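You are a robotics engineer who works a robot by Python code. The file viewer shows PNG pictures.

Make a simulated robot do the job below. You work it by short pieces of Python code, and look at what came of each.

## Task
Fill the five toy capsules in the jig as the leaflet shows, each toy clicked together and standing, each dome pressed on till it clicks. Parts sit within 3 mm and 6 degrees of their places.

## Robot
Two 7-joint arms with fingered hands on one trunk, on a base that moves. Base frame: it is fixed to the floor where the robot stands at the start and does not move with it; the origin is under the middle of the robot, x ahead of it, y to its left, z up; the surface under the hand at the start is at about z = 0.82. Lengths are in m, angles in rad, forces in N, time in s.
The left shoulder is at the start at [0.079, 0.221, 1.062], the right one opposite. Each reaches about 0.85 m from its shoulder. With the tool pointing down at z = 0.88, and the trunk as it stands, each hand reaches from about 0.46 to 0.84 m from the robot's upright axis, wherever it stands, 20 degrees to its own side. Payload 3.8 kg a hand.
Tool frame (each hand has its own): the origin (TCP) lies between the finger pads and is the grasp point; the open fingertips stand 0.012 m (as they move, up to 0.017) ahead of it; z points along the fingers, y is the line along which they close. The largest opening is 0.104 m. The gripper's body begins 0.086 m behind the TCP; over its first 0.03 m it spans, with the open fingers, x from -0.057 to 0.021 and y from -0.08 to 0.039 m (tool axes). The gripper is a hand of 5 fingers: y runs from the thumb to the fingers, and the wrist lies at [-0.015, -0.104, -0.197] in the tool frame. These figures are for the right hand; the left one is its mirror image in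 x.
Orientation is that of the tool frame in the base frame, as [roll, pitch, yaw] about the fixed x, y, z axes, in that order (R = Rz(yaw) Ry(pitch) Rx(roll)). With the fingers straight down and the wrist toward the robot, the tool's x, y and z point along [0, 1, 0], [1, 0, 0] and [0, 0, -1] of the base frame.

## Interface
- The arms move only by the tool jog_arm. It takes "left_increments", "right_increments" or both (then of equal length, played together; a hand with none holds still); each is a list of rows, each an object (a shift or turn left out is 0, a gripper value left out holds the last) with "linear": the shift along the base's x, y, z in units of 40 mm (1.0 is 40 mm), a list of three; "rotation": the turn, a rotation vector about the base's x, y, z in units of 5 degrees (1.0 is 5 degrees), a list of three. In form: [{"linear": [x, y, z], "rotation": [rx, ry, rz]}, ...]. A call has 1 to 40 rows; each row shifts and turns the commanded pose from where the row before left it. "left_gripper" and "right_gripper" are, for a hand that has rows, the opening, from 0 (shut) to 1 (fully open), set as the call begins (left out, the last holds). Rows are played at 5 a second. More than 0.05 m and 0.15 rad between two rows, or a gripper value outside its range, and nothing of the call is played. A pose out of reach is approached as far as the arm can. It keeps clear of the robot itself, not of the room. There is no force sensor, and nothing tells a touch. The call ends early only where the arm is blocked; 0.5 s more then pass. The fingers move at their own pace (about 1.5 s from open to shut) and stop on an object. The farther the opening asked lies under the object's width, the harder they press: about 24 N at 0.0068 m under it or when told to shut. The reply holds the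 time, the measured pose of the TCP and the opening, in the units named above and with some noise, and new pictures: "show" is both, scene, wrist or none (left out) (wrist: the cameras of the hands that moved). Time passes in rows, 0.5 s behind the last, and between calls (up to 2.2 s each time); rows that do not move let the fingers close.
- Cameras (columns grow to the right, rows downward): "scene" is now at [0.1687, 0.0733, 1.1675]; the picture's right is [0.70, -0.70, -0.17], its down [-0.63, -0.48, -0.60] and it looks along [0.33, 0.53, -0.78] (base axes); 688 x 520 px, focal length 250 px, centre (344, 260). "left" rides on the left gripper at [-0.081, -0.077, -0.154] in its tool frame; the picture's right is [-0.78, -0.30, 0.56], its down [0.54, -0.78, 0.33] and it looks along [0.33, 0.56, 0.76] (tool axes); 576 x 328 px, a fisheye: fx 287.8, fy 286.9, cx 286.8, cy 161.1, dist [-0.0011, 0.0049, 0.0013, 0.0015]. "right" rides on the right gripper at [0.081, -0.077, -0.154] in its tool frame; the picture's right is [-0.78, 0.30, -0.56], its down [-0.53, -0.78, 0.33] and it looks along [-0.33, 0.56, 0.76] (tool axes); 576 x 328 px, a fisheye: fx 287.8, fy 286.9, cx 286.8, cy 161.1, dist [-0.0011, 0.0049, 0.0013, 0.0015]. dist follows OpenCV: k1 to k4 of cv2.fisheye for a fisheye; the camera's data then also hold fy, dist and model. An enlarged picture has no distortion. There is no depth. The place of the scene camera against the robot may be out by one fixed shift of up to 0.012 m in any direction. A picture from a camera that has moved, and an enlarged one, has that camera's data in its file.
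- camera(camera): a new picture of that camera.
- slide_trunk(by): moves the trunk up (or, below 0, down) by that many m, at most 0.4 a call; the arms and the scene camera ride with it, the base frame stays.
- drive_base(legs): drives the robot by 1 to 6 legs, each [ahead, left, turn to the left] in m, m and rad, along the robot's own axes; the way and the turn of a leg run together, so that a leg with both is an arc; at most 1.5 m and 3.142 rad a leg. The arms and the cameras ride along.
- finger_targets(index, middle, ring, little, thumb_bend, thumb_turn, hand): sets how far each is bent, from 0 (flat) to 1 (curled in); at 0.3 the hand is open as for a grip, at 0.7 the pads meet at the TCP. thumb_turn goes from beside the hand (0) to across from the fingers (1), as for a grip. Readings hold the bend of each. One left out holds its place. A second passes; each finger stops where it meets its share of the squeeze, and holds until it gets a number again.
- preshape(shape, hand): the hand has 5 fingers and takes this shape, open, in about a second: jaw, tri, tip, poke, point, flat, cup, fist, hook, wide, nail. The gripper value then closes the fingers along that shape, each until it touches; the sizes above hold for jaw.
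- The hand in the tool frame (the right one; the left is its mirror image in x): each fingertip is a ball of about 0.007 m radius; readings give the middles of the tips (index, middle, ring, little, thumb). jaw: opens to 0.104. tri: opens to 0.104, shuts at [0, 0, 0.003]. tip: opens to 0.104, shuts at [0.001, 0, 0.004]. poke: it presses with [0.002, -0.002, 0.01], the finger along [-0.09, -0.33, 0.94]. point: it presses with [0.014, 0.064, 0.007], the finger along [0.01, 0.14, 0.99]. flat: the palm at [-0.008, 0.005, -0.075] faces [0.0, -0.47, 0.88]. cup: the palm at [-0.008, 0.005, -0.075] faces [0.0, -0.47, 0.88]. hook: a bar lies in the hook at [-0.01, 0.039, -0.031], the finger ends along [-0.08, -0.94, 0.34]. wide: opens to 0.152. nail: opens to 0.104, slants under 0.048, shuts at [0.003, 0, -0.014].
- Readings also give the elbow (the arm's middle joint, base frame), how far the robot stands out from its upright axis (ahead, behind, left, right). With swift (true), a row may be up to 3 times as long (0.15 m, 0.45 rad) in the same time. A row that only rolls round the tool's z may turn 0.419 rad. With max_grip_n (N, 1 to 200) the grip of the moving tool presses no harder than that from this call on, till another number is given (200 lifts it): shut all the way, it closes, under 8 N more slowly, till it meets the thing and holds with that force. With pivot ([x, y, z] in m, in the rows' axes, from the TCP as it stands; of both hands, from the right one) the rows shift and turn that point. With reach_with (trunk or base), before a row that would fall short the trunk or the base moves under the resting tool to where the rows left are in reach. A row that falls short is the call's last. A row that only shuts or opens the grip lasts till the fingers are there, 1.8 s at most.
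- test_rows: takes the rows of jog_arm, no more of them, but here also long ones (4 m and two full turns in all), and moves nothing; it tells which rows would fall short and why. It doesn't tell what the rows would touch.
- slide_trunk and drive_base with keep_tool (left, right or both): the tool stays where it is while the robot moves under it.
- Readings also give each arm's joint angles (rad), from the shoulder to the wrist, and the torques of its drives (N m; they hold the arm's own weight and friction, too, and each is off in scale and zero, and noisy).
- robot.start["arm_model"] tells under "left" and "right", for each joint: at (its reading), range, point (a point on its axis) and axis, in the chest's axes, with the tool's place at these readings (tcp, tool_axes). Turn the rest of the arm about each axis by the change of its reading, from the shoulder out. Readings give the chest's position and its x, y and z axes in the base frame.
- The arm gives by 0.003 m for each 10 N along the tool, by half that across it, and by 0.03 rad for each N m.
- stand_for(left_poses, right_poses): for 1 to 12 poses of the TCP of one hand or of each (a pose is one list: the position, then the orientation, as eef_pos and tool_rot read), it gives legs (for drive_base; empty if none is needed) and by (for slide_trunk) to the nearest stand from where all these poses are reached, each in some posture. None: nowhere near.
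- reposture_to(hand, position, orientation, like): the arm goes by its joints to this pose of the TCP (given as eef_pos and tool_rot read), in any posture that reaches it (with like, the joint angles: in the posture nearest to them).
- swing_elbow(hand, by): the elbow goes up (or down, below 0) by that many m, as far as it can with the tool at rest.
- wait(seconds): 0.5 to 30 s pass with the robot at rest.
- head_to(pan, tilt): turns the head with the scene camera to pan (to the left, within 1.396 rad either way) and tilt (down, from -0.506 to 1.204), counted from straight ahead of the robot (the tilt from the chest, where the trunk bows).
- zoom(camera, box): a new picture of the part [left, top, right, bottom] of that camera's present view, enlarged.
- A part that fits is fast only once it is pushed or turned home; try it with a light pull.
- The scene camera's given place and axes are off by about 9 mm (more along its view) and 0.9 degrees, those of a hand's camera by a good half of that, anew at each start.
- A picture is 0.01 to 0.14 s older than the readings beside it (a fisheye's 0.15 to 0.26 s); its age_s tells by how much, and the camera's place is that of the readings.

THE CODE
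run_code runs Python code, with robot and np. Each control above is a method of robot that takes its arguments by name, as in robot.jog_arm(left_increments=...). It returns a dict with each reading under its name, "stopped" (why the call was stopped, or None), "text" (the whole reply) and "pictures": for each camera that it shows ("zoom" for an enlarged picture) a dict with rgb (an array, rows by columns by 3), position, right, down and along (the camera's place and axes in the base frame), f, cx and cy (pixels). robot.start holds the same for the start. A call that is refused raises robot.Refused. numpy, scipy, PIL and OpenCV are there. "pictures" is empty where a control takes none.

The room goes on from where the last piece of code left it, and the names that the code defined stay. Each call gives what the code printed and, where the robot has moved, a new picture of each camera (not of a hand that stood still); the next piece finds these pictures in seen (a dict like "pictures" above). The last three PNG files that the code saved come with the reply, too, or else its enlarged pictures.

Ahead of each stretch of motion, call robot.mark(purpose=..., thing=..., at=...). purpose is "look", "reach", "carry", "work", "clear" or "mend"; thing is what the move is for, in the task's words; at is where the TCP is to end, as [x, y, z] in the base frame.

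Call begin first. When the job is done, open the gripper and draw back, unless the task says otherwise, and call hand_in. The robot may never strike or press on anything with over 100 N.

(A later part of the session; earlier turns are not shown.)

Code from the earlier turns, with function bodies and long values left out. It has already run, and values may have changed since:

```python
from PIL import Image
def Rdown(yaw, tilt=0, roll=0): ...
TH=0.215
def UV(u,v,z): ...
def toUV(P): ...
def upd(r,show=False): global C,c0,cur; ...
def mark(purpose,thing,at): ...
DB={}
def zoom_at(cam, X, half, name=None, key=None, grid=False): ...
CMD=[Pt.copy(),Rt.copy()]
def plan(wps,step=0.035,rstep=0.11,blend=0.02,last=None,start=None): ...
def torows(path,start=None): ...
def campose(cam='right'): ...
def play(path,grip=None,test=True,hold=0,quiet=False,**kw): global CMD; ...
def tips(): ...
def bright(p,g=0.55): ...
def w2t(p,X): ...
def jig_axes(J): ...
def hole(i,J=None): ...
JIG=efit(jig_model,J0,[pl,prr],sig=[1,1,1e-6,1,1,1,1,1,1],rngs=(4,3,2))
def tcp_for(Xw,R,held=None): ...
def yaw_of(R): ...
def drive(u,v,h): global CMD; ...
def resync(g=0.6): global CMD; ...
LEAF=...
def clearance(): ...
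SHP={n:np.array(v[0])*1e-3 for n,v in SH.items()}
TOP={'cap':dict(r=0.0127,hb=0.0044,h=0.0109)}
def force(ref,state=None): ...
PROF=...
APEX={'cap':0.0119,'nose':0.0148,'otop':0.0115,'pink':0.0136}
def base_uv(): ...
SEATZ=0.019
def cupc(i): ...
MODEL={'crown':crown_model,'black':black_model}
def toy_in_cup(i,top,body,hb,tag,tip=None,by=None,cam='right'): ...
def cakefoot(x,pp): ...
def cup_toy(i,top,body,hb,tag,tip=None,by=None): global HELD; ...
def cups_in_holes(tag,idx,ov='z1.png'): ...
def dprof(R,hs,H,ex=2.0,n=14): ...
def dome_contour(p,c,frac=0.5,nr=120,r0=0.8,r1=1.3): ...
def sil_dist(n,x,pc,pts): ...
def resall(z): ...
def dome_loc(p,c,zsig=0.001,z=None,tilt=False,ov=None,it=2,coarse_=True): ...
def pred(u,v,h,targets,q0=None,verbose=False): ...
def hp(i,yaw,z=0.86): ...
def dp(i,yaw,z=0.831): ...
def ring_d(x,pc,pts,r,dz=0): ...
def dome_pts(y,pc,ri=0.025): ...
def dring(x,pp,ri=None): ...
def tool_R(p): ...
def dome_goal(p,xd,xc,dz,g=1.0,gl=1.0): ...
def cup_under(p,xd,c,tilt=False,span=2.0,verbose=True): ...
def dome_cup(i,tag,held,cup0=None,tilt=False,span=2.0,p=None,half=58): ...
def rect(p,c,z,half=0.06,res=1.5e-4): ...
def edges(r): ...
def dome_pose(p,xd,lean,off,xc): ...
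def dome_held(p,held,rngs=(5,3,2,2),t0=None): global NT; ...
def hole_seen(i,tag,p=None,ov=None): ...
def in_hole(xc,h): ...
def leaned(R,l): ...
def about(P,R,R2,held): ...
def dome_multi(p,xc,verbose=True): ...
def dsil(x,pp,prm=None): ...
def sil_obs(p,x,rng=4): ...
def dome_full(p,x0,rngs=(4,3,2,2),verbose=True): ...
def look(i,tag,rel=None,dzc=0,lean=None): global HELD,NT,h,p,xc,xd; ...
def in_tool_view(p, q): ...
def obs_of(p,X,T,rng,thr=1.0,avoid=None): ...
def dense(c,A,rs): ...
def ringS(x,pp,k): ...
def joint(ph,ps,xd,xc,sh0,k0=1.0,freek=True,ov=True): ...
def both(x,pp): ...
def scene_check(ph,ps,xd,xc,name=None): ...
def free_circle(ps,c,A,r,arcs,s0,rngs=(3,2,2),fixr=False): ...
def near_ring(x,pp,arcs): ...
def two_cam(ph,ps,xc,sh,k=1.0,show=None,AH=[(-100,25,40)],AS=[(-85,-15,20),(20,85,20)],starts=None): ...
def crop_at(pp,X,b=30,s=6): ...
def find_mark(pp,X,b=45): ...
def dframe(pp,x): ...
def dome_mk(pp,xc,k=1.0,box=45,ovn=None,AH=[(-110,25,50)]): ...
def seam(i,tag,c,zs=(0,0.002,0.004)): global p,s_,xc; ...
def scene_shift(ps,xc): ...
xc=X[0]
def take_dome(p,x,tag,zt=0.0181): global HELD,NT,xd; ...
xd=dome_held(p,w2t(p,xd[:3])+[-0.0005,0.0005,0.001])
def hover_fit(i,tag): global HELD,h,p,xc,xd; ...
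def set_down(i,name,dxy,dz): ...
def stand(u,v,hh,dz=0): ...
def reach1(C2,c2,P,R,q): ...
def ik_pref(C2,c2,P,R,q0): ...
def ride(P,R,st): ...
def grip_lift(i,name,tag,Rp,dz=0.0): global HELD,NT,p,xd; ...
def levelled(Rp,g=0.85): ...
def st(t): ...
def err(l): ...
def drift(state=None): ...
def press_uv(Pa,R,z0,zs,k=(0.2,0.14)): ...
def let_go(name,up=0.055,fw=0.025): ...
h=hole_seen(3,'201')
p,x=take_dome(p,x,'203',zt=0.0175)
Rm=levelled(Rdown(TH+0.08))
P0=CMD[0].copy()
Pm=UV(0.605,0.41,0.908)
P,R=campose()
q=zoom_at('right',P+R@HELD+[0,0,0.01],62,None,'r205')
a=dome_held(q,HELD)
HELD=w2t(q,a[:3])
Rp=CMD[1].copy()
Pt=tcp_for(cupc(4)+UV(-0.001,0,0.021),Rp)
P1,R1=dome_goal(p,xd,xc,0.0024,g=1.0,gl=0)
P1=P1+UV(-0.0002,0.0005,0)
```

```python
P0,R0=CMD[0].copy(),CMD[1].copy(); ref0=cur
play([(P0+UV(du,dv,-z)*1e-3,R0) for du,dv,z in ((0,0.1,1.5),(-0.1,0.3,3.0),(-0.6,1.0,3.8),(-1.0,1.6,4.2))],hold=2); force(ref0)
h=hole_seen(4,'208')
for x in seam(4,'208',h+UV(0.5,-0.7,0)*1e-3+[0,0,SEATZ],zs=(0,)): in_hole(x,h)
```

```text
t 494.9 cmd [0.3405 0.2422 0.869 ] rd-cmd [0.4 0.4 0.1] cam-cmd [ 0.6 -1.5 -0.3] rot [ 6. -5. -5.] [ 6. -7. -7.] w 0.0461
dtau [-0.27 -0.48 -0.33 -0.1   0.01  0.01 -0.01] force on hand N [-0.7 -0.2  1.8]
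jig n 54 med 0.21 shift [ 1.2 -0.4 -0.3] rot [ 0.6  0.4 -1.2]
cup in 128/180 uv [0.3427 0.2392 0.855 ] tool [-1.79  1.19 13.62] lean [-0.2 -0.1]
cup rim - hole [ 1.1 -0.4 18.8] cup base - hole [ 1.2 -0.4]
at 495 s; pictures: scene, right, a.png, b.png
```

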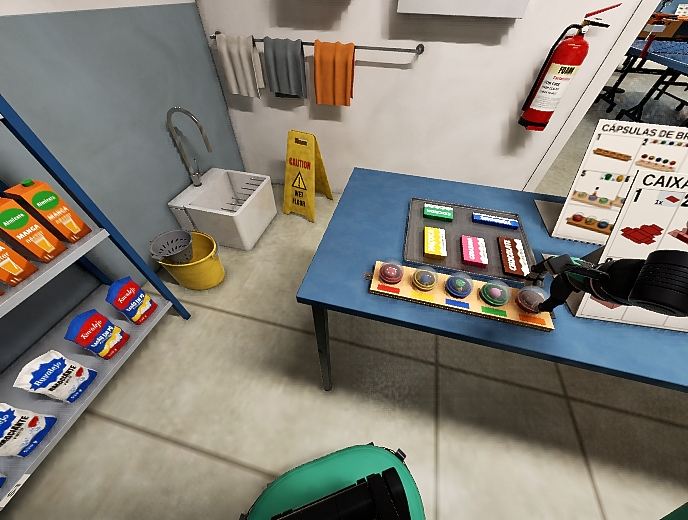

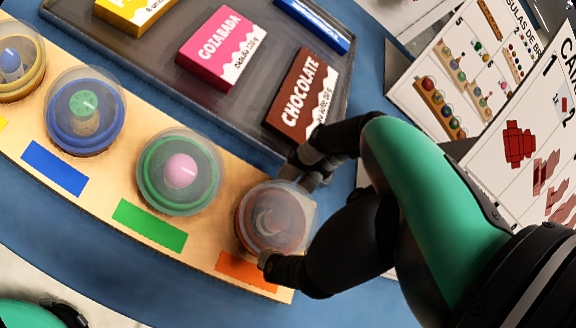

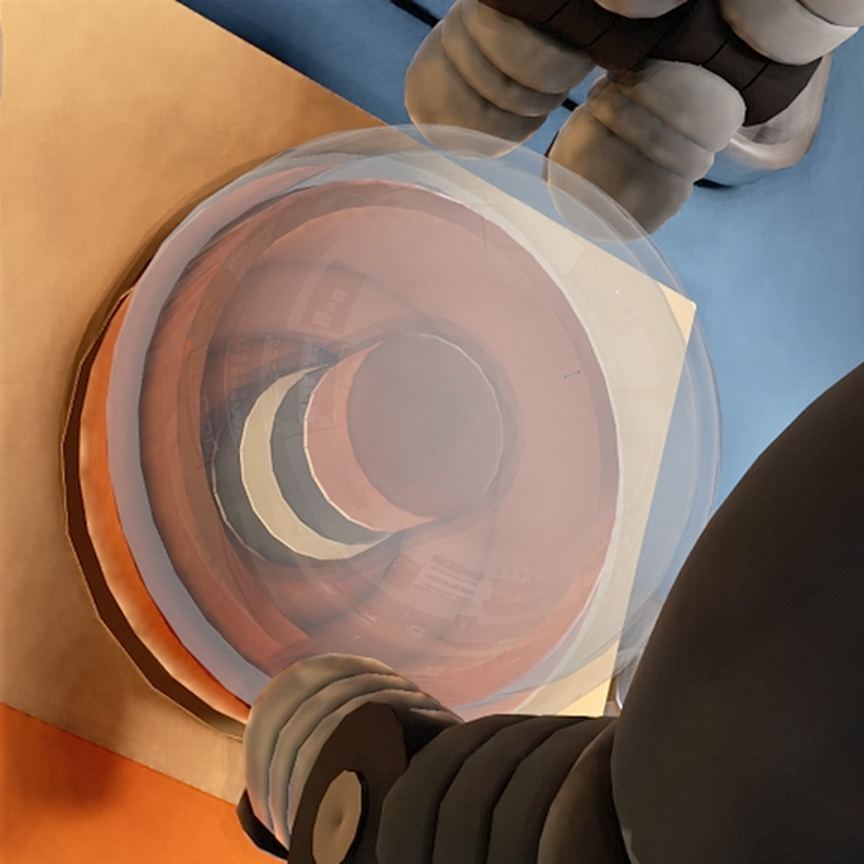

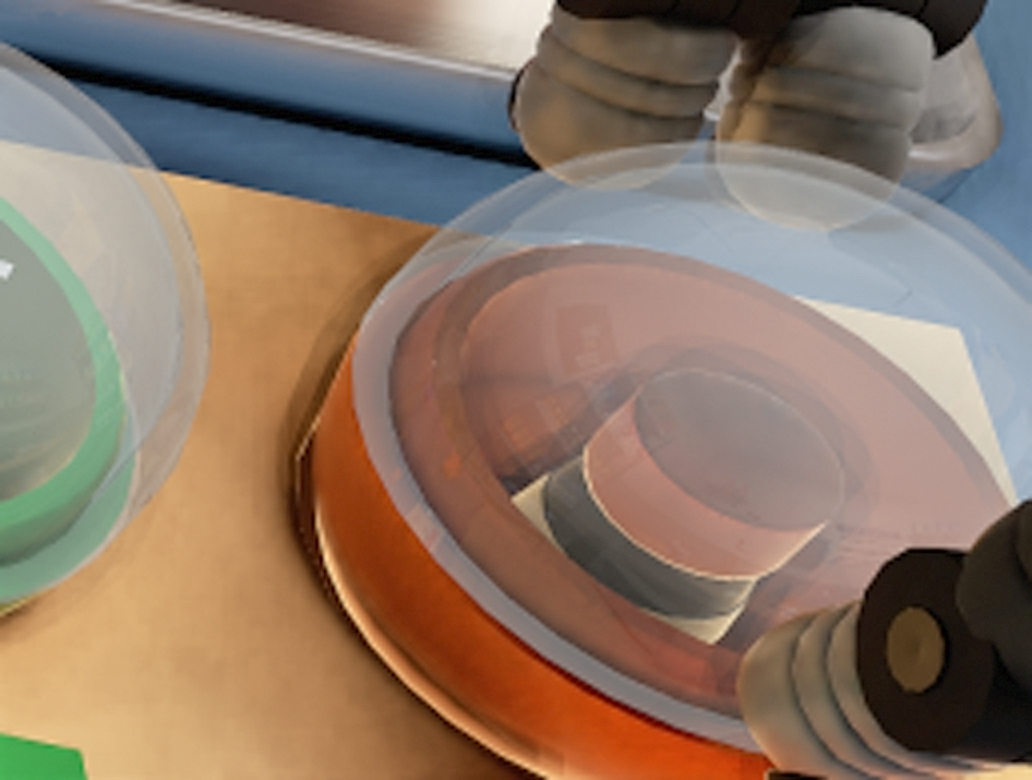

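```python
Pa,R0=CMD[0].copy(),CMD[1].copy()
KD=(0.22,0.08)
mark('work','dome on the orange cup',Pa-[0,0,0.003])
play(press_uv(Pa,R0,1,(1.5,4,7,10,12.8),KD),hold=2,grip=0.034,max_grip_n=14); F=force(ref0); tips()
h=hole_seen(4,'209')
for x in seam(4,'209',h+UV(0.7,-0.3,0)*1e-3+[0,0,SEATZ],zs=(0,)): in_hole(x,h)
```

```text
t 496.4 cmd [0.3379 0.2412 0.8562] rd-cmd [ 1.8  1.2 10.3] cam-cmd [ 2.4 -0.7  9.4] rot [  8. -14.  -2.] [  6. -13.  -4.] w 0.0461
dtau [-6.1  -2.48 -8.24 -0.24  1.46 -0.71 -0.2 ] force on hand N [ 0.8 -0.6 22.1]
tips [[8.5, 30.0, 3.9], [-8.9, 30.9, 3.6], [-0.8, -29.1, 2.9]] bend [0.52, 0.52, 1.0, 1.0, 0.53, 1.0]
jig n 55 med 0.23 shift [ 0.8 -0.8  0.3] rot [-0.1  0.6 -1.1]
cup in 121/180 uv [0.3422 0.2392 0.8557] tool [-1.52  1.59  9.9 ] lean [-0.3 -0.1]
cup rim - hole [ 0.9  0.  18.9] cup base - hole [1.1 0. ]
at 496 s; pictures: scene, right, a.png, b.png
```

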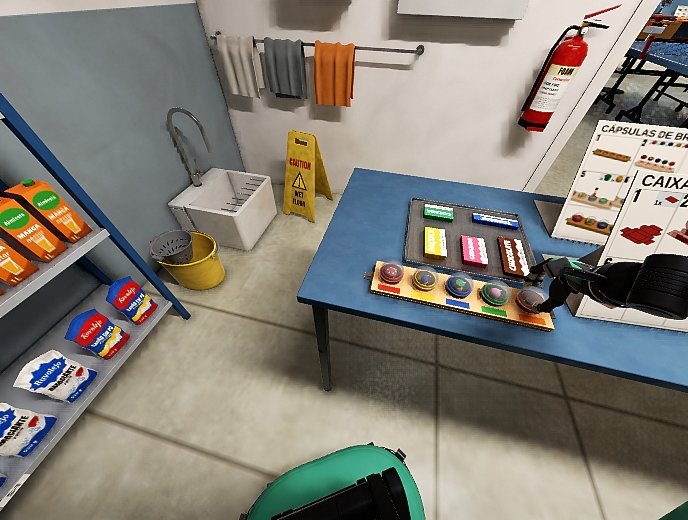

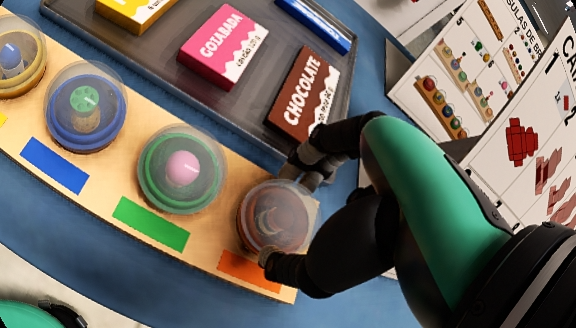

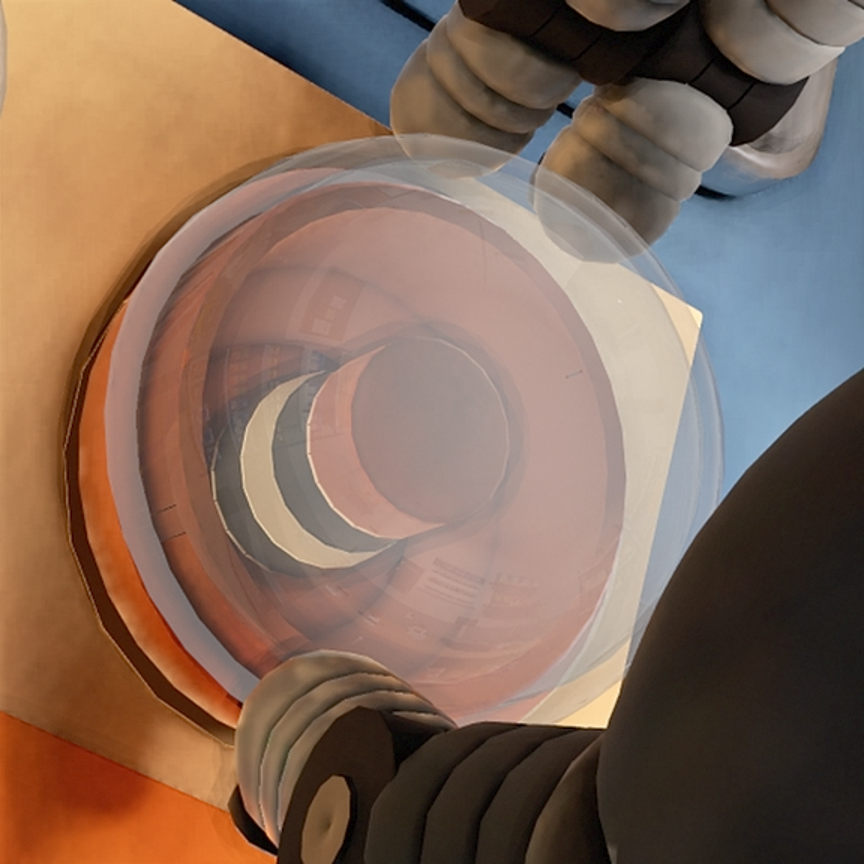

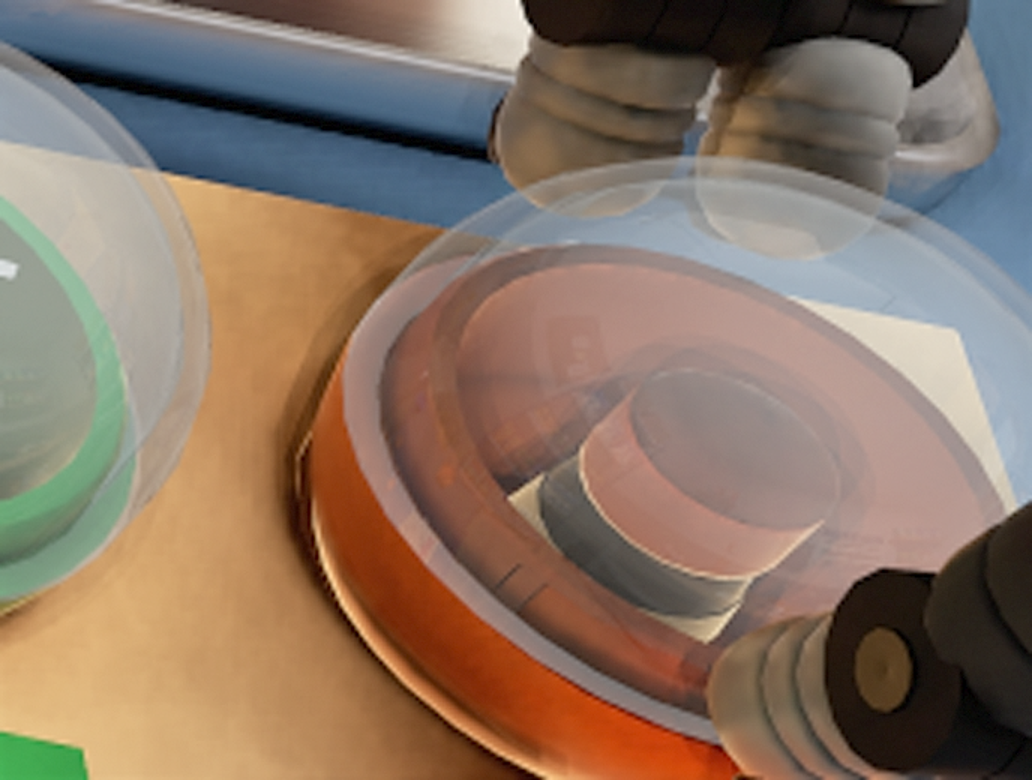

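```python
mark('work','dome on the orange cup (pull test)',Pa+[0,0,0.003])
path=[(Pa+UV(du,dv,dz)*1e-3,R0) for du,dv,dz in ((-1.8,-0.6,-8.5),(-1.0,-0.3,-4),(-0.5,0,-0.3),(-0.5,0,2.6))]
play(path,hold=2,grip=0.040,max_grip_n=6); force(ref0); tips()
h=hole_seen(4,'210')
for x in seam(4,'210',h+UV(0.3,0,0)*1e-3+[0,0,SEATZ],zs=(0,0.003)): in_hole(x,h)
```

```text
t 497.7 cmd [0.34   0.2422 0.8716] rd-cmd [ 0.3 -0.2  1.1] cam-cmd [ 2.4 -0.2 -0.6] rot [ 6. -4. -6.] [ 5. -4. -6.] w 0.045
dtau [-0.41 -0.66 -0.27 -0.41 -0.05  0.07  0.03] force on hand N [-2.1 -0.5  2.8]
tips [[8.5, 30.0, 3.9], [-8.9, 30.9, 3.6], [-0.4, -29.9, 2.7]] bend [0.52, 0.52, 1.0, 1.0, 0.53, 1.0]
jig n 55 med 0.19 shift [ 1.3  0.2 -0.6] rot [ 0.1  0.9 -0.8]
cup in 57/180 uv [0.3432 0.2413 0.8545] tool [-1.07  0.36 16.44] lean [-1.5  0.5]
cup in 119/180 uv [0.3433 0.2407 0.8593] tool [-1.5   0.55 11.61] lean [-1.  -0.4]
cup rim - hole [ 1.5  1.1 18.6] cup base - hole [2.2 0.9]
cup rim - hole [ 1.5  0.6 23.4] cup base - hole [2.  0.7]
at 498 s; pictures: scene, right, a.png, b.png
```

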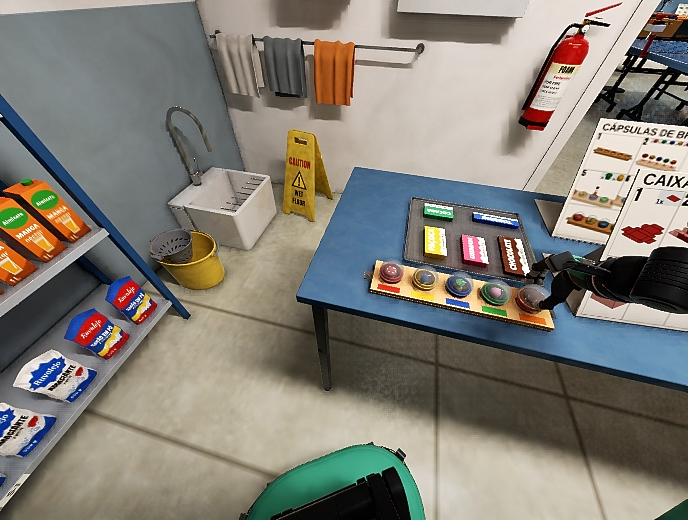

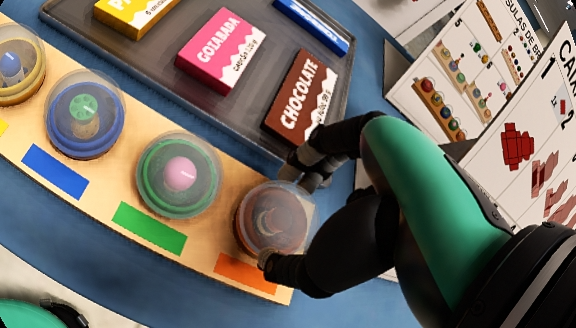

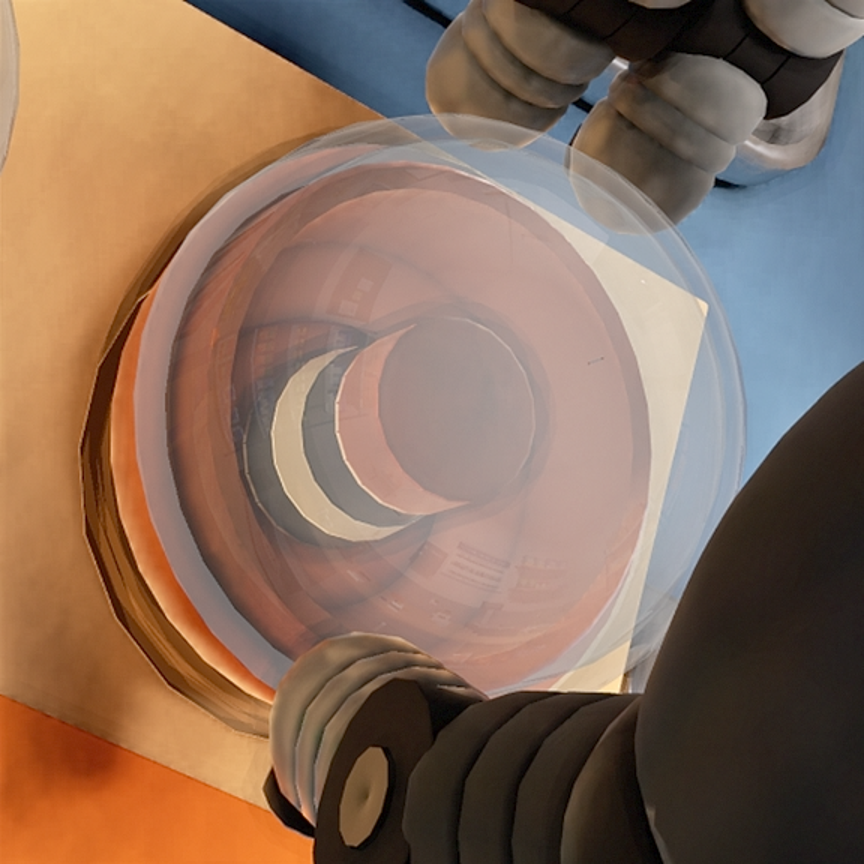

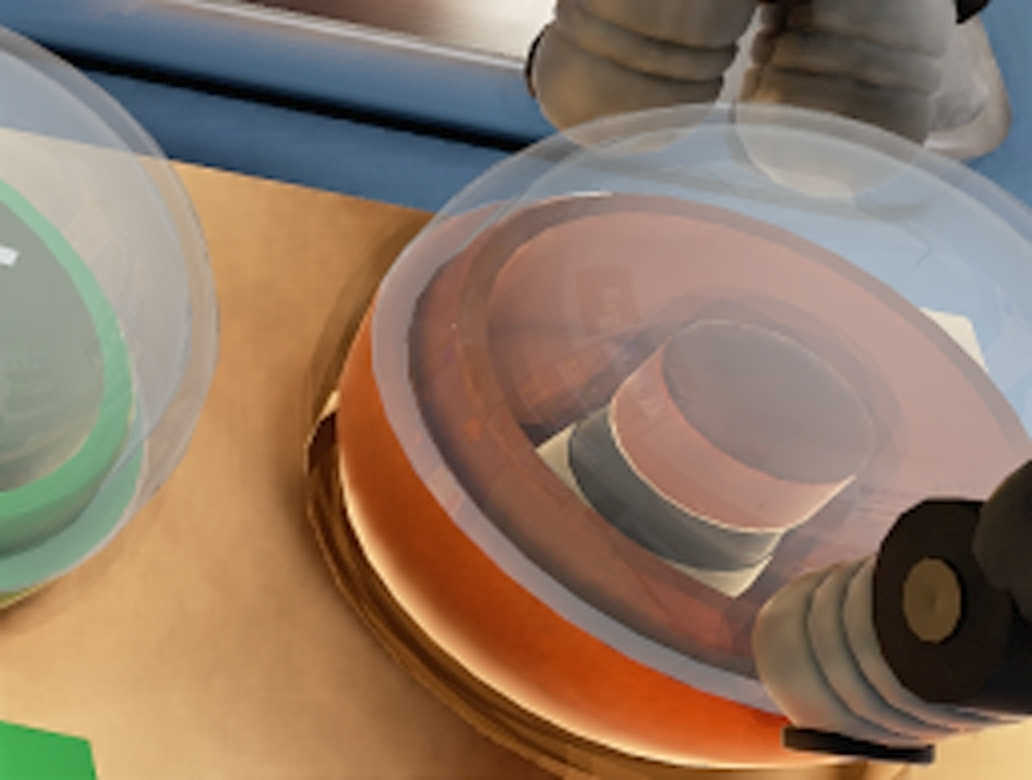

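```python
import inspect
set_down(4,'orange',(-1.2,-0.4),5.3)
h=hole_seen(4,'211')
for x in seam(4,'211',h+[0,0,SEATZ],zs=(0,)): in_hole(x,h)
```

```text
t 498.8 cmd [0.3388 0.2418 0.8663] rd-cmd [ 0.9 -0.5  0.6] cam-cmd [ 1.6 -1.1  0.7] rot [ 7. -6. -4.] [ 5. -6. -5.] w 0.0451
dtau [-0.83 -0.33 -0.94  0.55  0.15 -0.13  0.01] force on hand N [ 1.2 -0.3  1.4]
jig n 55 med 0.15 shift [ 1.2 -0.2 -0.4] rot [-0.1  0.6  0.2]
cup in 118/180 uv [0.3415 0.2394 0.8556] tool [-1.47  0.82 11.37] lean [-1.1 -0. ]
cup rim - hole [-0.2 -0.3 19.5] cup base - hole [ 0.3 -0.3]
at 499 s; pictures: scene, right, a.png, b.png
```

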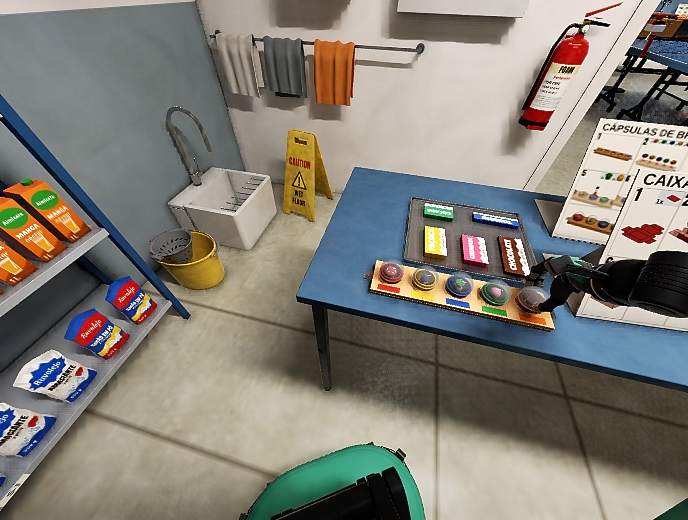

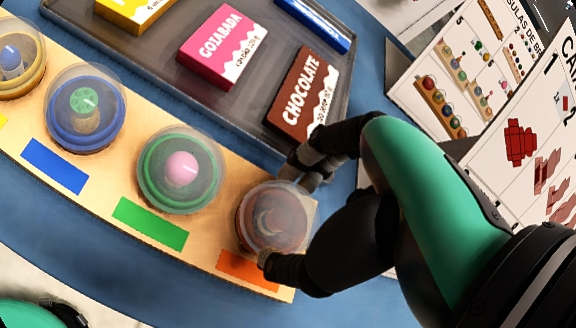

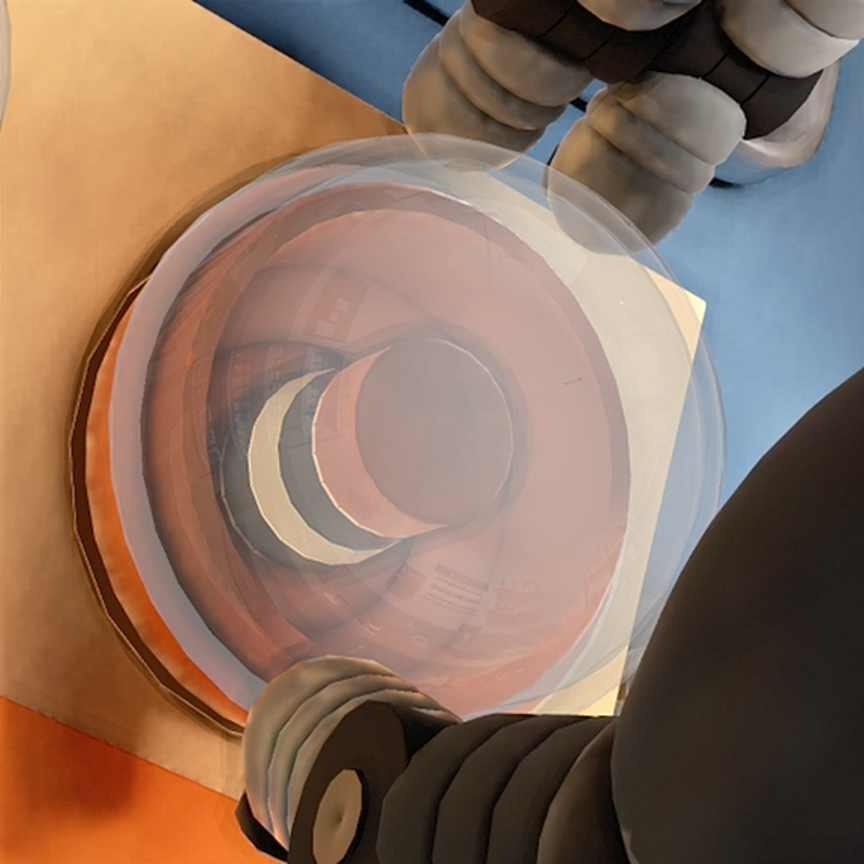

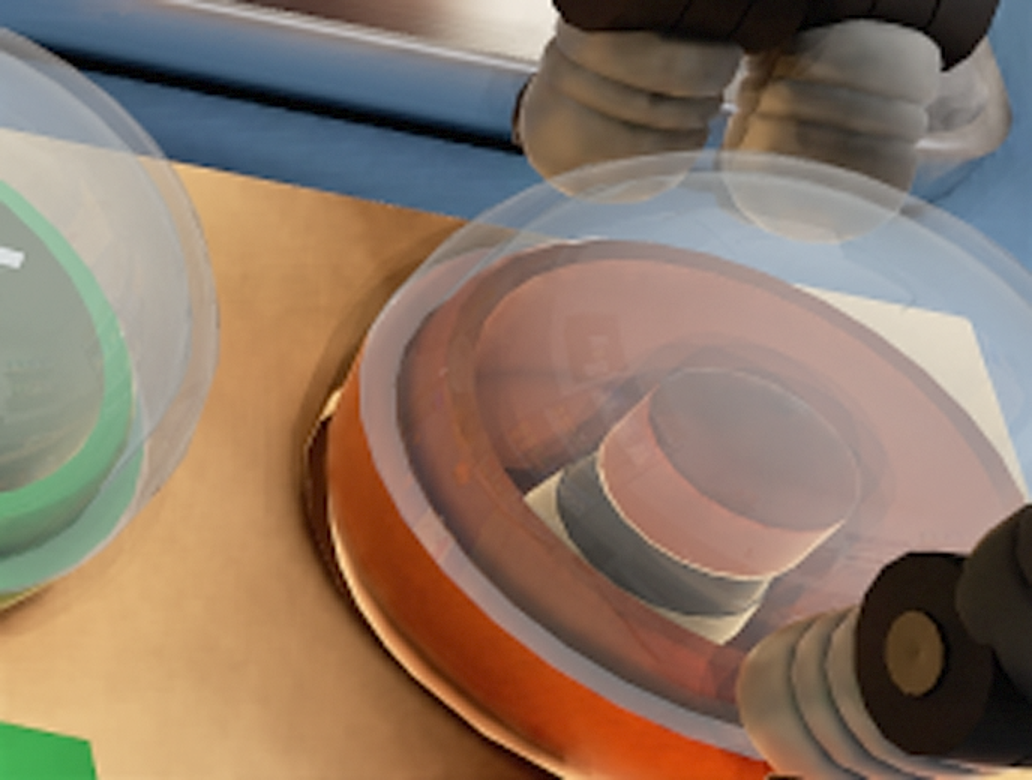

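```python
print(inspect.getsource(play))
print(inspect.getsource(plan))
P0,R0=CMD[0].copy(),CMD[1].copy()
path=plan([(P0+[0,0,0.035],R0),(P0+UV(-0.03,0.0,0.12),Rdown(yaw_of(R0)))],step=0.025)
print([toUV(p).round(3) for p,_ in path])
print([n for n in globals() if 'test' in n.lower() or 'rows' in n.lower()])
```

```text
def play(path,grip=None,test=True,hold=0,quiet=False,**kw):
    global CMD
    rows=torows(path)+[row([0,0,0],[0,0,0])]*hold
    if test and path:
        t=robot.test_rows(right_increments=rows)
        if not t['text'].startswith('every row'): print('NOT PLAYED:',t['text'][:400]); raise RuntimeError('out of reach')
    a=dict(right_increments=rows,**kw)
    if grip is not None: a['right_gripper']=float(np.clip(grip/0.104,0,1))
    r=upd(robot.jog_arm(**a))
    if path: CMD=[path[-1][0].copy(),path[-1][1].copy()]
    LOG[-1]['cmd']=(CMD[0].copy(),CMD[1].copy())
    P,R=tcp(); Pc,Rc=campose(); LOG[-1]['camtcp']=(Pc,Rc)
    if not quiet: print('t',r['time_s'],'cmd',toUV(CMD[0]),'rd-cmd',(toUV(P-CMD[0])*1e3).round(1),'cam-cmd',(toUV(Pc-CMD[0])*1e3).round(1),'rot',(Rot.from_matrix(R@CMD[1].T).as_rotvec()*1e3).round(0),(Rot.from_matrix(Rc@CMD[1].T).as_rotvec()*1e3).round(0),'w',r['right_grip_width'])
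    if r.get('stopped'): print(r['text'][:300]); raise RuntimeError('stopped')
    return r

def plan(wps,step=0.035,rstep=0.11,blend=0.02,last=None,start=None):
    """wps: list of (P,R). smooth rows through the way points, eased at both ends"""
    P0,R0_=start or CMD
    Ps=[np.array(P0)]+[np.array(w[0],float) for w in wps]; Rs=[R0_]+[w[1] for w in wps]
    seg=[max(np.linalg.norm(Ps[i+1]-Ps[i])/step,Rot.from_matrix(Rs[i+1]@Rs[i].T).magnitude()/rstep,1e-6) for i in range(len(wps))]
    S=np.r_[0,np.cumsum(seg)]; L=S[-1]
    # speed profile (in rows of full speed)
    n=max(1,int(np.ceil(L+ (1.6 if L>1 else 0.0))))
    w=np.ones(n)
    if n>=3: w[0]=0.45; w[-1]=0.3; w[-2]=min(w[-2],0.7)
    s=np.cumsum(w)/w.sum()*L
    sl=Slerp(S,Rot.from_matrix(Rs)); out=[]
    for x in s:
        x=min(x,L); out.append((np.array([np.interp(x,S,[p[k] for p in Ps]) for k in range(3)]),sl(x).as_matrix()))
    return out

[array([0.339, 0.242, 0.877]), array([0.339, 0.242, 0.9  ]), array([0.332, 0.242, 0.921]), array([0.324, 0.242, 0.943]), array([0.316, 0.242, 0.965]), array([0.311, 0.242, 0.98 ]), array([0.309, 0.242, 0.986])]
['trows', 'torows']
at 499 s; pictures: none, as the robot has not moved
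```

```python
P0,R0=CMD[0].copy(),CMD[1].copy()
Pe=P0+UV(-0.03,0.0,0.12)
path=plan([(P0+[0,0,0.035],R0),(Pe,Rdown(yaw_of(R0)))],step=0.025)
t=robot.test_rows(right_increments=torows(path)); print(t['text'][:300])
if t['text'].startswith('every row'):
    mark('clear','orange capsule',Pe)
    play([(P0+[0,0,-0.0003],R0)],grip=0.070,hold=1,max_grip_n=200,quiet=True)
    path=plan([(P0+[0,0,0.035],R0),(Pe,Rdown(yaw_of(R0)))],step=0.025)
    play(path)
```

```text
every row is in reach
right fingertips at the last pose, as now bent (base frame): [[0.278, 0.316, 0.983], [0.282, 0.299, 0.983], [0.25, 0.276, 1.052], [0.25, 0.264, 1.057], [0.22, 0.296, 0.983]]
t 502.3 cmd [0.3088 0.2418 0.9863] rd-cmd [0.3 1.4 0.3] cam-cmd [0.3 1.1 0.9] rot [ 4. -8. -8.] [ 7. -7. -7.] w 0.0724
at 502 s; pictures: scene, right
```

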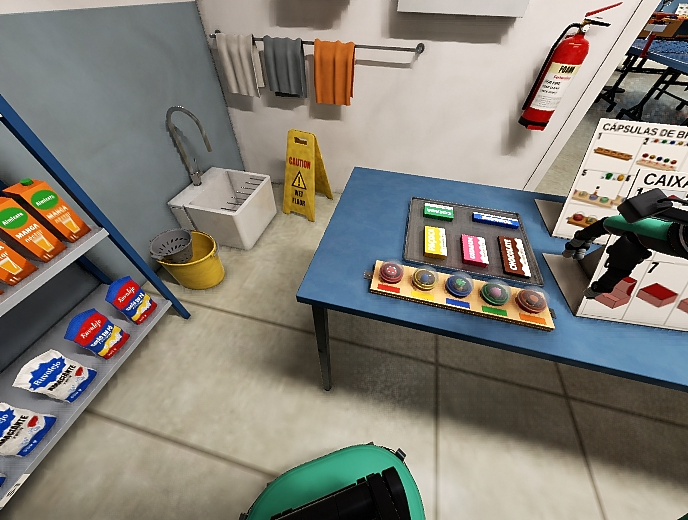

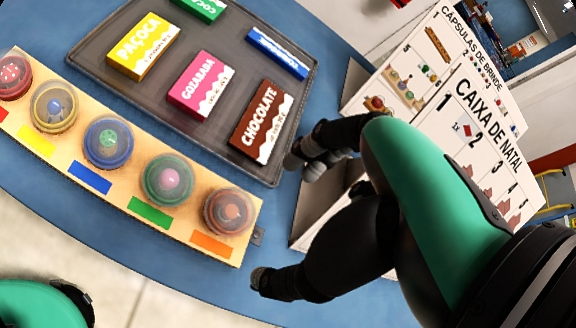

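```python
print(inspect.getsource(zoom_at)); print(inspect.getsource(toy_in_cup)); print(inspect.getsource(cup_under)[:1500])
ims=[];ims2=[]
for i in range(5):
    c=hole(i)+[0,0,SEATZ+0.004]
    a=zoom_at('scene',c,20,None,'fs%d'%i); ims.append(Image.fromarray(bright(a,0.75)['rgb']).resize((560,424),Image.BICUBIC))
    try:
        b=zoom_at('right',c,36,None,'fr%d'%i); ims2.append(Image.fromarray(bright(b,0.75)['rgb']).resize((520,520),Image.BICUBIC))
    except Exception as e: print(i,e)
W=Image.new('RGB',(560*3,424*2))
for k,m in enumerate(ims): W.paste(m,(560*(k%3),424*(k//3)))
W.save('a.png')
W=Image.new('RGB',(520*3,520*2))
for k,m in enumerate(ims2): W.paste(m,(520*(k%3),520*(k//3)))
W.save('b.png')
```

```text
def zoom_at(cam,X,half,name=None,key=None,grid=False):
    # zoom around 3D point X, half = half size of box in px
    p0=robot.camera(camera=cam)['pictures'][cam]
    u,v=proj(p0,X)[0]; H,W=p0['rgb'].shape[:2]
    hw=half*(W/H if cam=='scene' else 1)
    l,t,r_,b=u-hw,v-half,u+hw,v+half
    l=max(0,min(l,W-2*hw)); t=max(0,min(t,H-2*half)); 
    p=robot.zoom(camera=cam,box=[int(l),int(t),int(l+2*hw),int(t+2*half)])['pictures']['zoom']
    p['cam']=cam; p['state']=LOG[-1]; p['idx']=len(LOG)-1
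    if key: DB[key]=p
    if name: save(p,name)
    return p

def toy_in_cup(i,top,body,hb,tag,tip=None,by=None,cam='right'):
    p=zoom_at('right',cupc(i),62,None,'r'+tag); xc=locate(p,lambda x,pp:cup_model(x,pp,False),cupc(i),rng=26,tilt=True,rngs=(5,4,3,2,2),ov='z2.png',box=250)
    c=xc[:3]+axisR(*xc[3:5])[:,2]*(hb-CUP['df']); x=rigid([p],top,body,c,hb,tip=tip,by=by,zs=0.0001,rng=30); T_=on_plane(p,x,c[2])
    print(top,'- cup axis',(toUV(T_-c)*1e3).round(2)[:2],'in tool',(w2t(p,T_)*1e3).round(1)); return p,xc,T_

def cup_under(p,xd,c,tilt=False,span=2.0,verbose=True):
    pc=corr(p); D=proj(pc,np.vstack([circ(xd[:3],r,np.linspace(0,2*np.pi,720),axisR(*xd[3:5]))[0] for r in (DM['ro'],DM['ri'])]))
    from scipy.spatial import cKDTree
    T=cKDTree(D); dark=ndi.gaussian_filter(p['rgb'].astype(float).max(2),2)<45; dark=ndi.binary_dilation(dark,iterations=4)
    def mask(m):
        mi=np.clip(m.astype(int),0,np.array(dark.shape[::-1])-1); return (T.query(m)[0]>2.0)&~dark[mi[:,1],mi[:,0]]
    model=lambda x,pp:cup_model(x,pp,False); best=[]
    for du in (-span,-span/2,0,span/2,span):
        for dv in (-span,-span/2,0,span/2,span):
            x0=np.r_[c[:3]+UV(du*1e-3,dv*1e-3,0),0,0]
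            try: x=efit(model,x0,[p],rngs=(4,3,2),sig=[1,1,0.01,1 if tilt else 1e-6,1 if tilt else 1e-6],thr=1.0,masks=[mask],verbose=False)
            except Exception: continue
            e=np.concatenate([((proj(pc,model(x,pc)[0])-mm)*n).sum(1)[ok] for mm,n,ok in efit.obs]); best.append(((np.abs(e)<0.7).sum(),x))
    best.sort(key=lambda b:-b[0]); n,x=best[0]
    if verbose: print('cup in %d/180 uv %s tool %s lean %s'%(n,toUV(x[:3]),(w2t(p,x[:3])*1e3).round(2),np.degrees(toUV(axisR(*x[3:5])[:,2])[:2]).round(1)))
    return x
at 502 s; pictures: a.png, b.png
```

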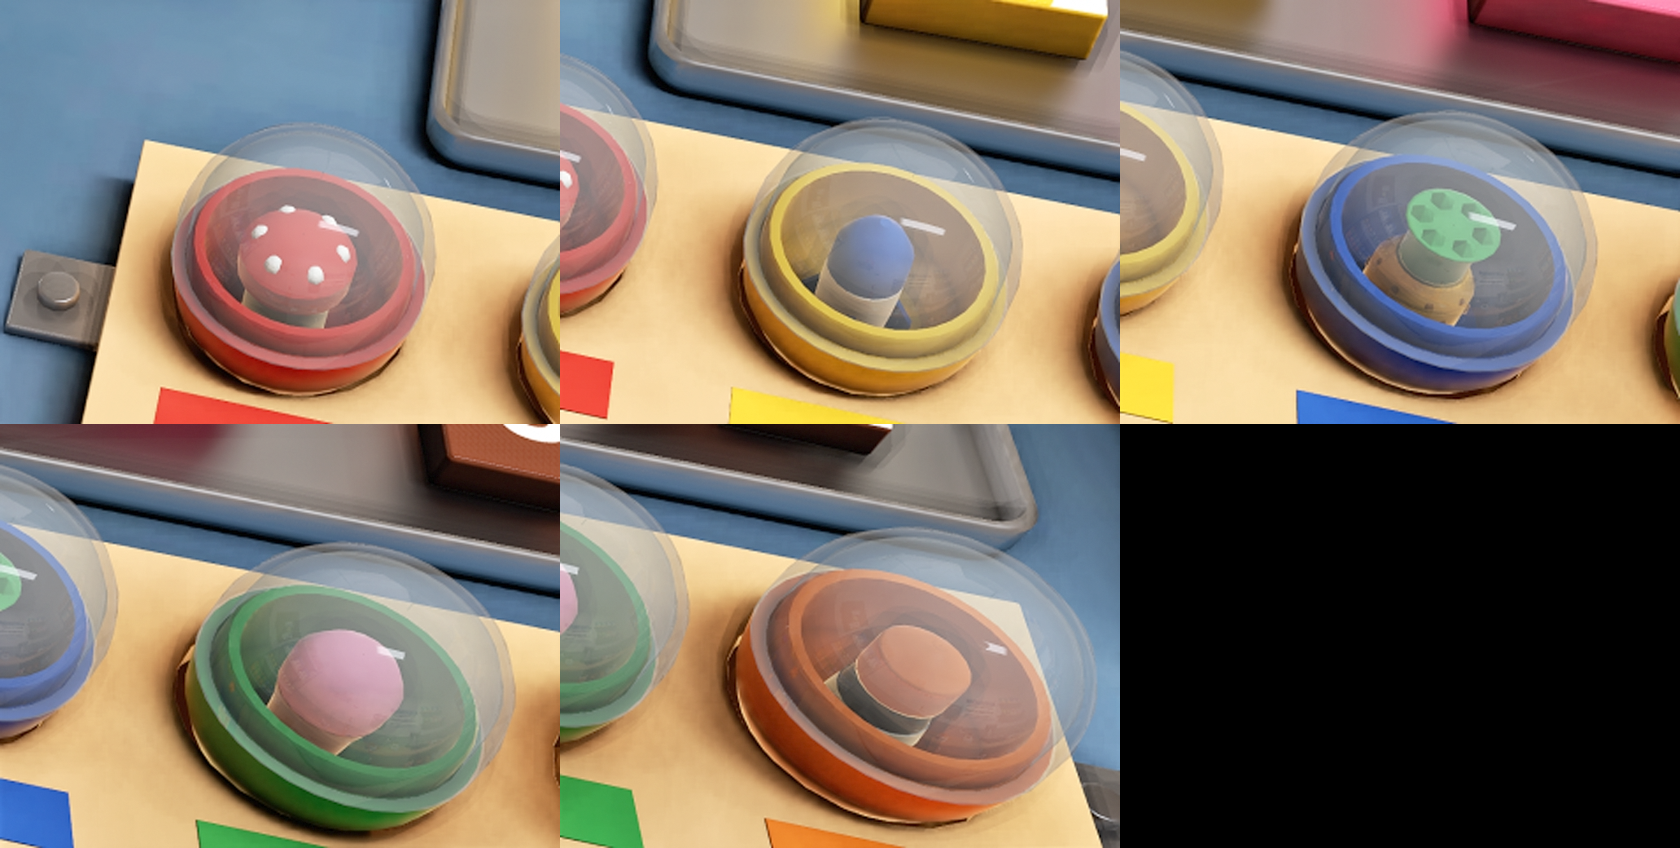

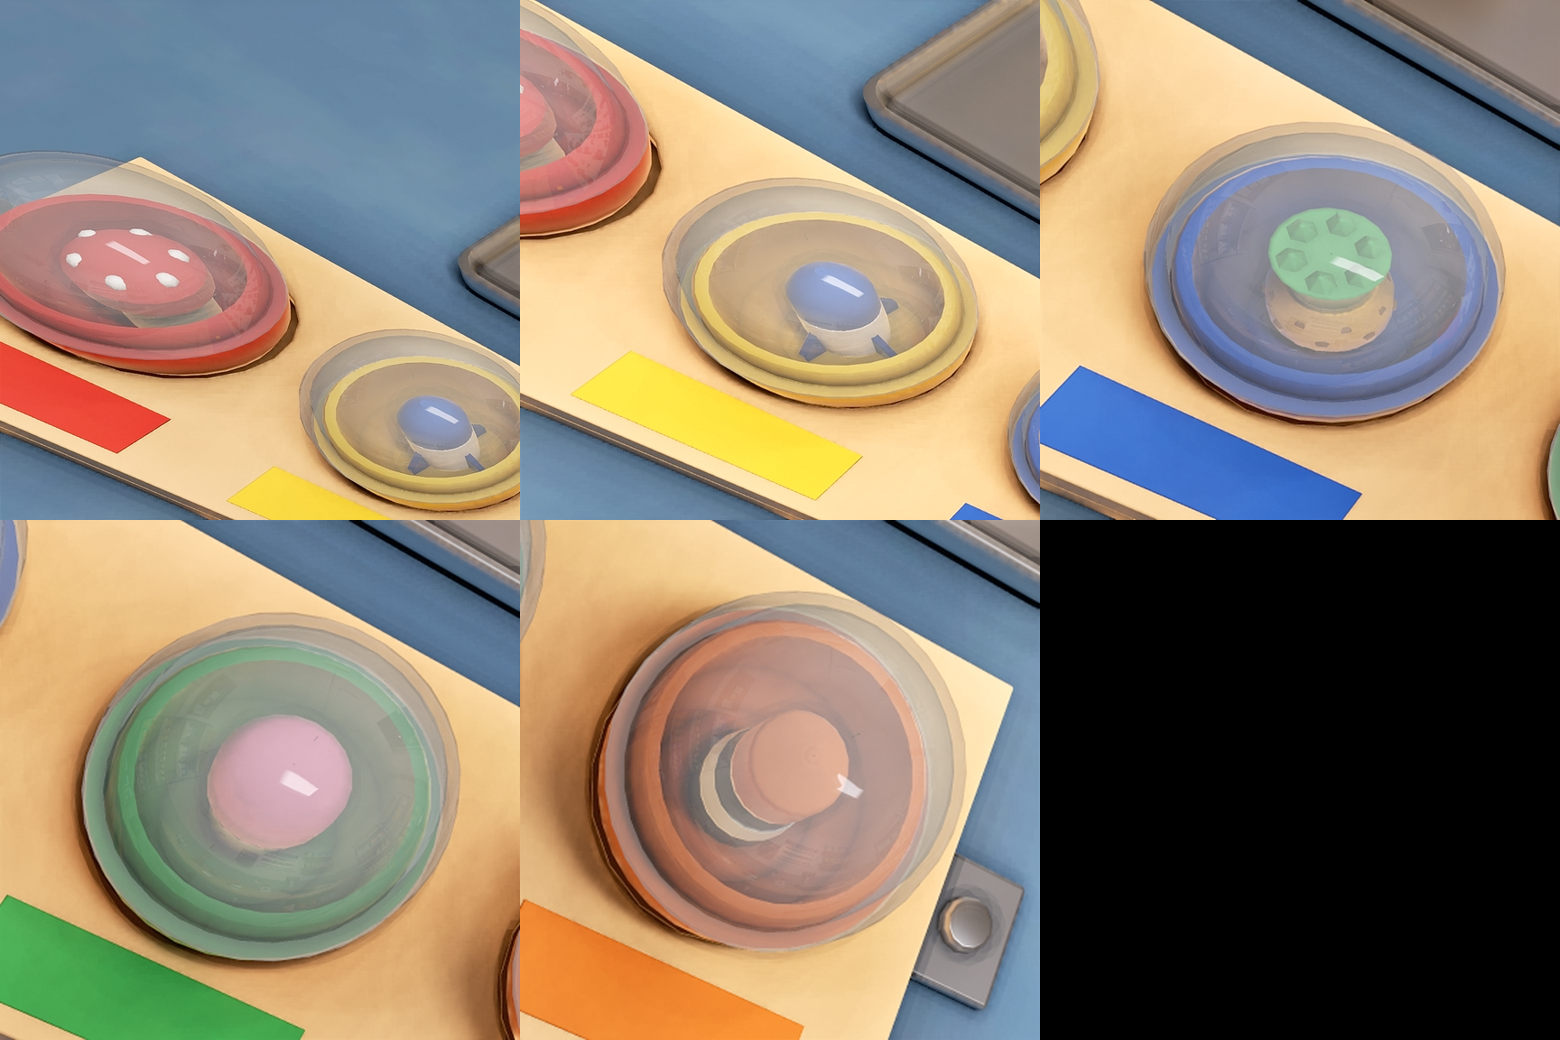

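```python
print(APEX); print(TOP); print(MODEL if isinstance(MODEL,(dict,list)) and len(str(MODEL))<1500 else type(MODEL))
FINAL={}
for i in (4,3,2,1):
    try:
        q=zoom_at('right',hole(i)-jig_axes(JIG)[0]*0.015,62,None,'fj%d'%i)
        h=hole_seen(i,'f',p=q)
        p_=DB['fr%d'%i]
        x=cup_under(p_,np.r_[h+[0,0,SEATZ+0.05],0,0],h+[0,0,SEATZ],True,span=1.5); in_hole(x,h); FINAL[i]=(p_,x,h)
    except Exception as e: print(i,'err',repr(e))
print(type(LEAF), LEAF if len(str(LEAF))<500 else '')
```

```text
{'cap': 0.0119, 'nose': 0.0153, 'otop': 0.0132, 'pink': 0.0134}
{'cap': {'r': 0.0127, 'hb': 0.0054, 'h': 0.0119}}
{'crown': <function crown_model at 0x7f1bd35039c0>, 'black': <function black_model at 0x7f1bd37f1d00>, 'cake': <function cakefoot at 0x7f1bd37f3560>, 'pink': <function sil_model.<locals>.m at 0x7f1bd3462ac0>, 'otop': <function sil_model.<locals>.m at 0x7f1bd348f2e0>, 'dome': <function sil_model.<locals>.m at 0x7f1bd348c7c0>}
jig n 83 med 0.16 shift [1.4 1.1 1.6] rot [-0.4  2.1  0.1]
cup in 144/180 uv [0.3422 0.2404 0.8561] tool [ -1.89  32.09 131.25] lean [-0.3 -0. ]
cup rim - hole [ 0.4 -0.6 18. ] cup base - hole [ 0.5 -0.6]
jig n 96 med 0.14 shift [1.3 1.3 1.8] rot [-0.1  7.2  0.8]
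cup in 136/180 uv [0.3403 0.3154 0.8568] tool [ 72.93  27.23 130.93] lean [-0.4 -0.1]
cup rim - hole [-1.5 -0.9 18.5] cup base - hole [-1.3 -0.8]
jig n 104 med 0.1 shift [1.1 1.2 2.1] rot [-0.6  6.5  0.6]
cup in 137/180 uv [0.3424 0.3912 0.8567] tool [148.76  26.37 131.49] lean [-0.3 -0.3]
cup rim - hole [ 0.8  0.  18.1] cup base - hole [0.9 0.2]
jig n 120 med 0.08 shift [0.9 1.3 2.4] rot [2.9 6.4 2. ]
cup in 155/180 uv [0.3411 0.466  0.8572] tool [223.51  22.11 131.37] lean [-0.3 -0.4]
cup rim - hole [-0.4 -0.2 18.2] cup base - hole [-0.3 -0. ]
<class 'list'>
at 502 s; pictures: 2214_zoom.png, 2216_zoom.png, 2218_zoom.png
```

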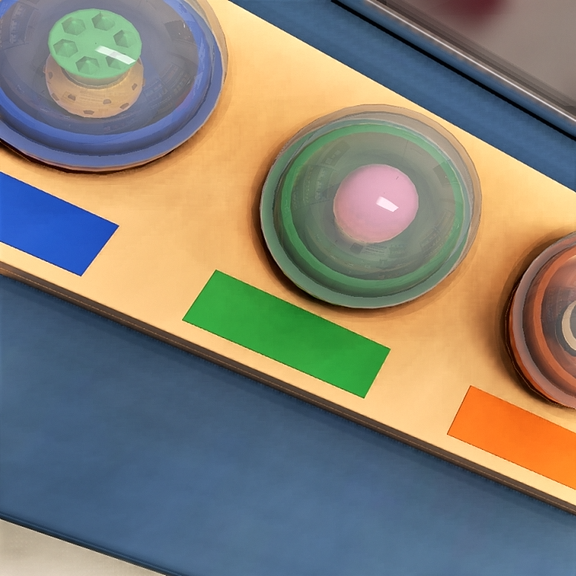

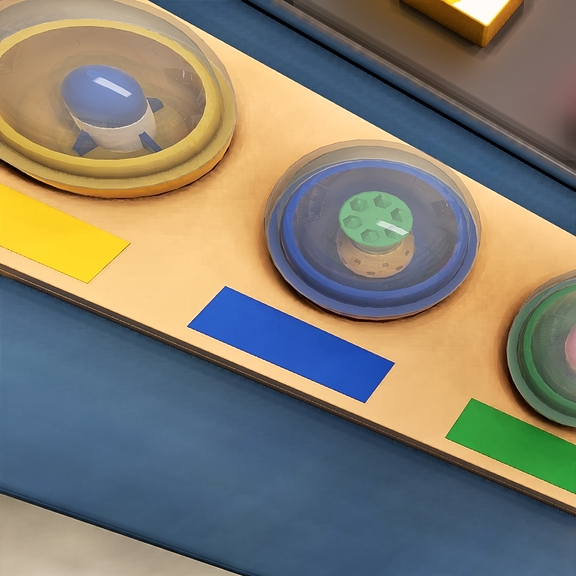

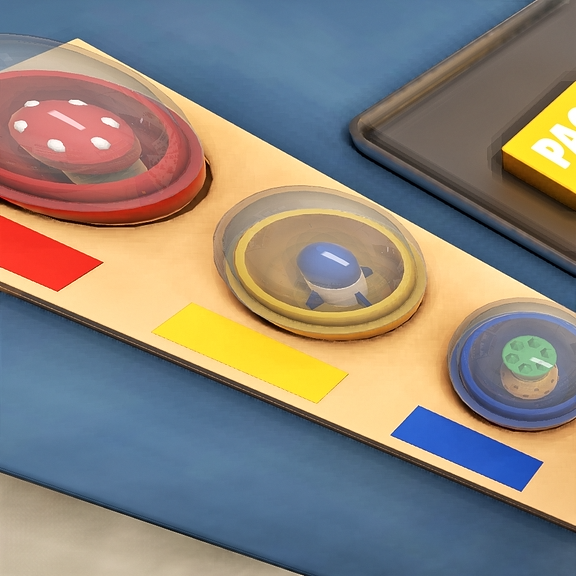

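```python
print(list(SHP) if isinstance(SHP,dict) else type(SHP), list(PROF) if isinstance(PROF,dict) else type(PROF))
for k,v in PROF.items(): print(k,np.round(np.array(v)*1e3,1).tolist() if np.size(v)<60 else np.shape(v))
print([ (type(l), l.get('cam') if isinstance(l,dict) else None) for l in LEAF][:10])
```

```text
['cap', 'nose', 'otop', 'pink', 'cake', 'rocket', 'stem', 'black'] ['cap', 'stem', 'nose', 'rocket', 'otop', 'pink', 'cake', 'pine', 'crown', 'black', 'dome']
cap [[12599.3, 0.0], [12599.3, 5410.7], [7833.0, 10553.9], [4800.0, 11700.0]]
stem [[9390.0, 0.0], [9460.0, 8100.0], [7080.0, 15400.0]]
nose [[8300.0, 0.0], [8300.0, 5520.0], [5250.0, 11820.0], [1400.0, 15300.0]]
rocket [[8538.1, 0.0], [8538.1, 14832.1]]
otop [[8440.0, 0.0], [8440.0, 7750.0], [1500.0, 13200.0]]
pink [[10597.5, 0.0], [10597.5, 6650.0], [7556.0, 11496.4], [4795.8, 13178.2]]
cake [[8000.0, 0.0], [10340.0, 15000.0]]
pine [[8303.0, 0.0], [10370.0, 4170.4], [10388.9, 12187.1], [7438.7, 17095.5]]
crown [[7000.0, 0.0], [9330.0, 10600.0]]
black [[9340.0, 0.0], [7400.0, 16800.0]]
dome [[28050.0, 0.0], [28050.0, 6350.0], [27840.3, 9358.4], [27214.3, 12428.9], [26182.1, 15448.7], [24759.7, 18357.2], [22969.7, 21103.0], [20840.4, 23640.2], [18405.7, 25927.3], [15704.8, 27927.6], [12781.8, 29609.1], [9685.7, 30945.3], [6471.1, 31915.0], [3202.5, 32503.0], [10.0, 32700.0]]
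[(<class 'numpy.ndarray'>, None), (<class 'numpy.ndarray'>, None)]
at 502 s; pictures: none, as the robot has not moved
```

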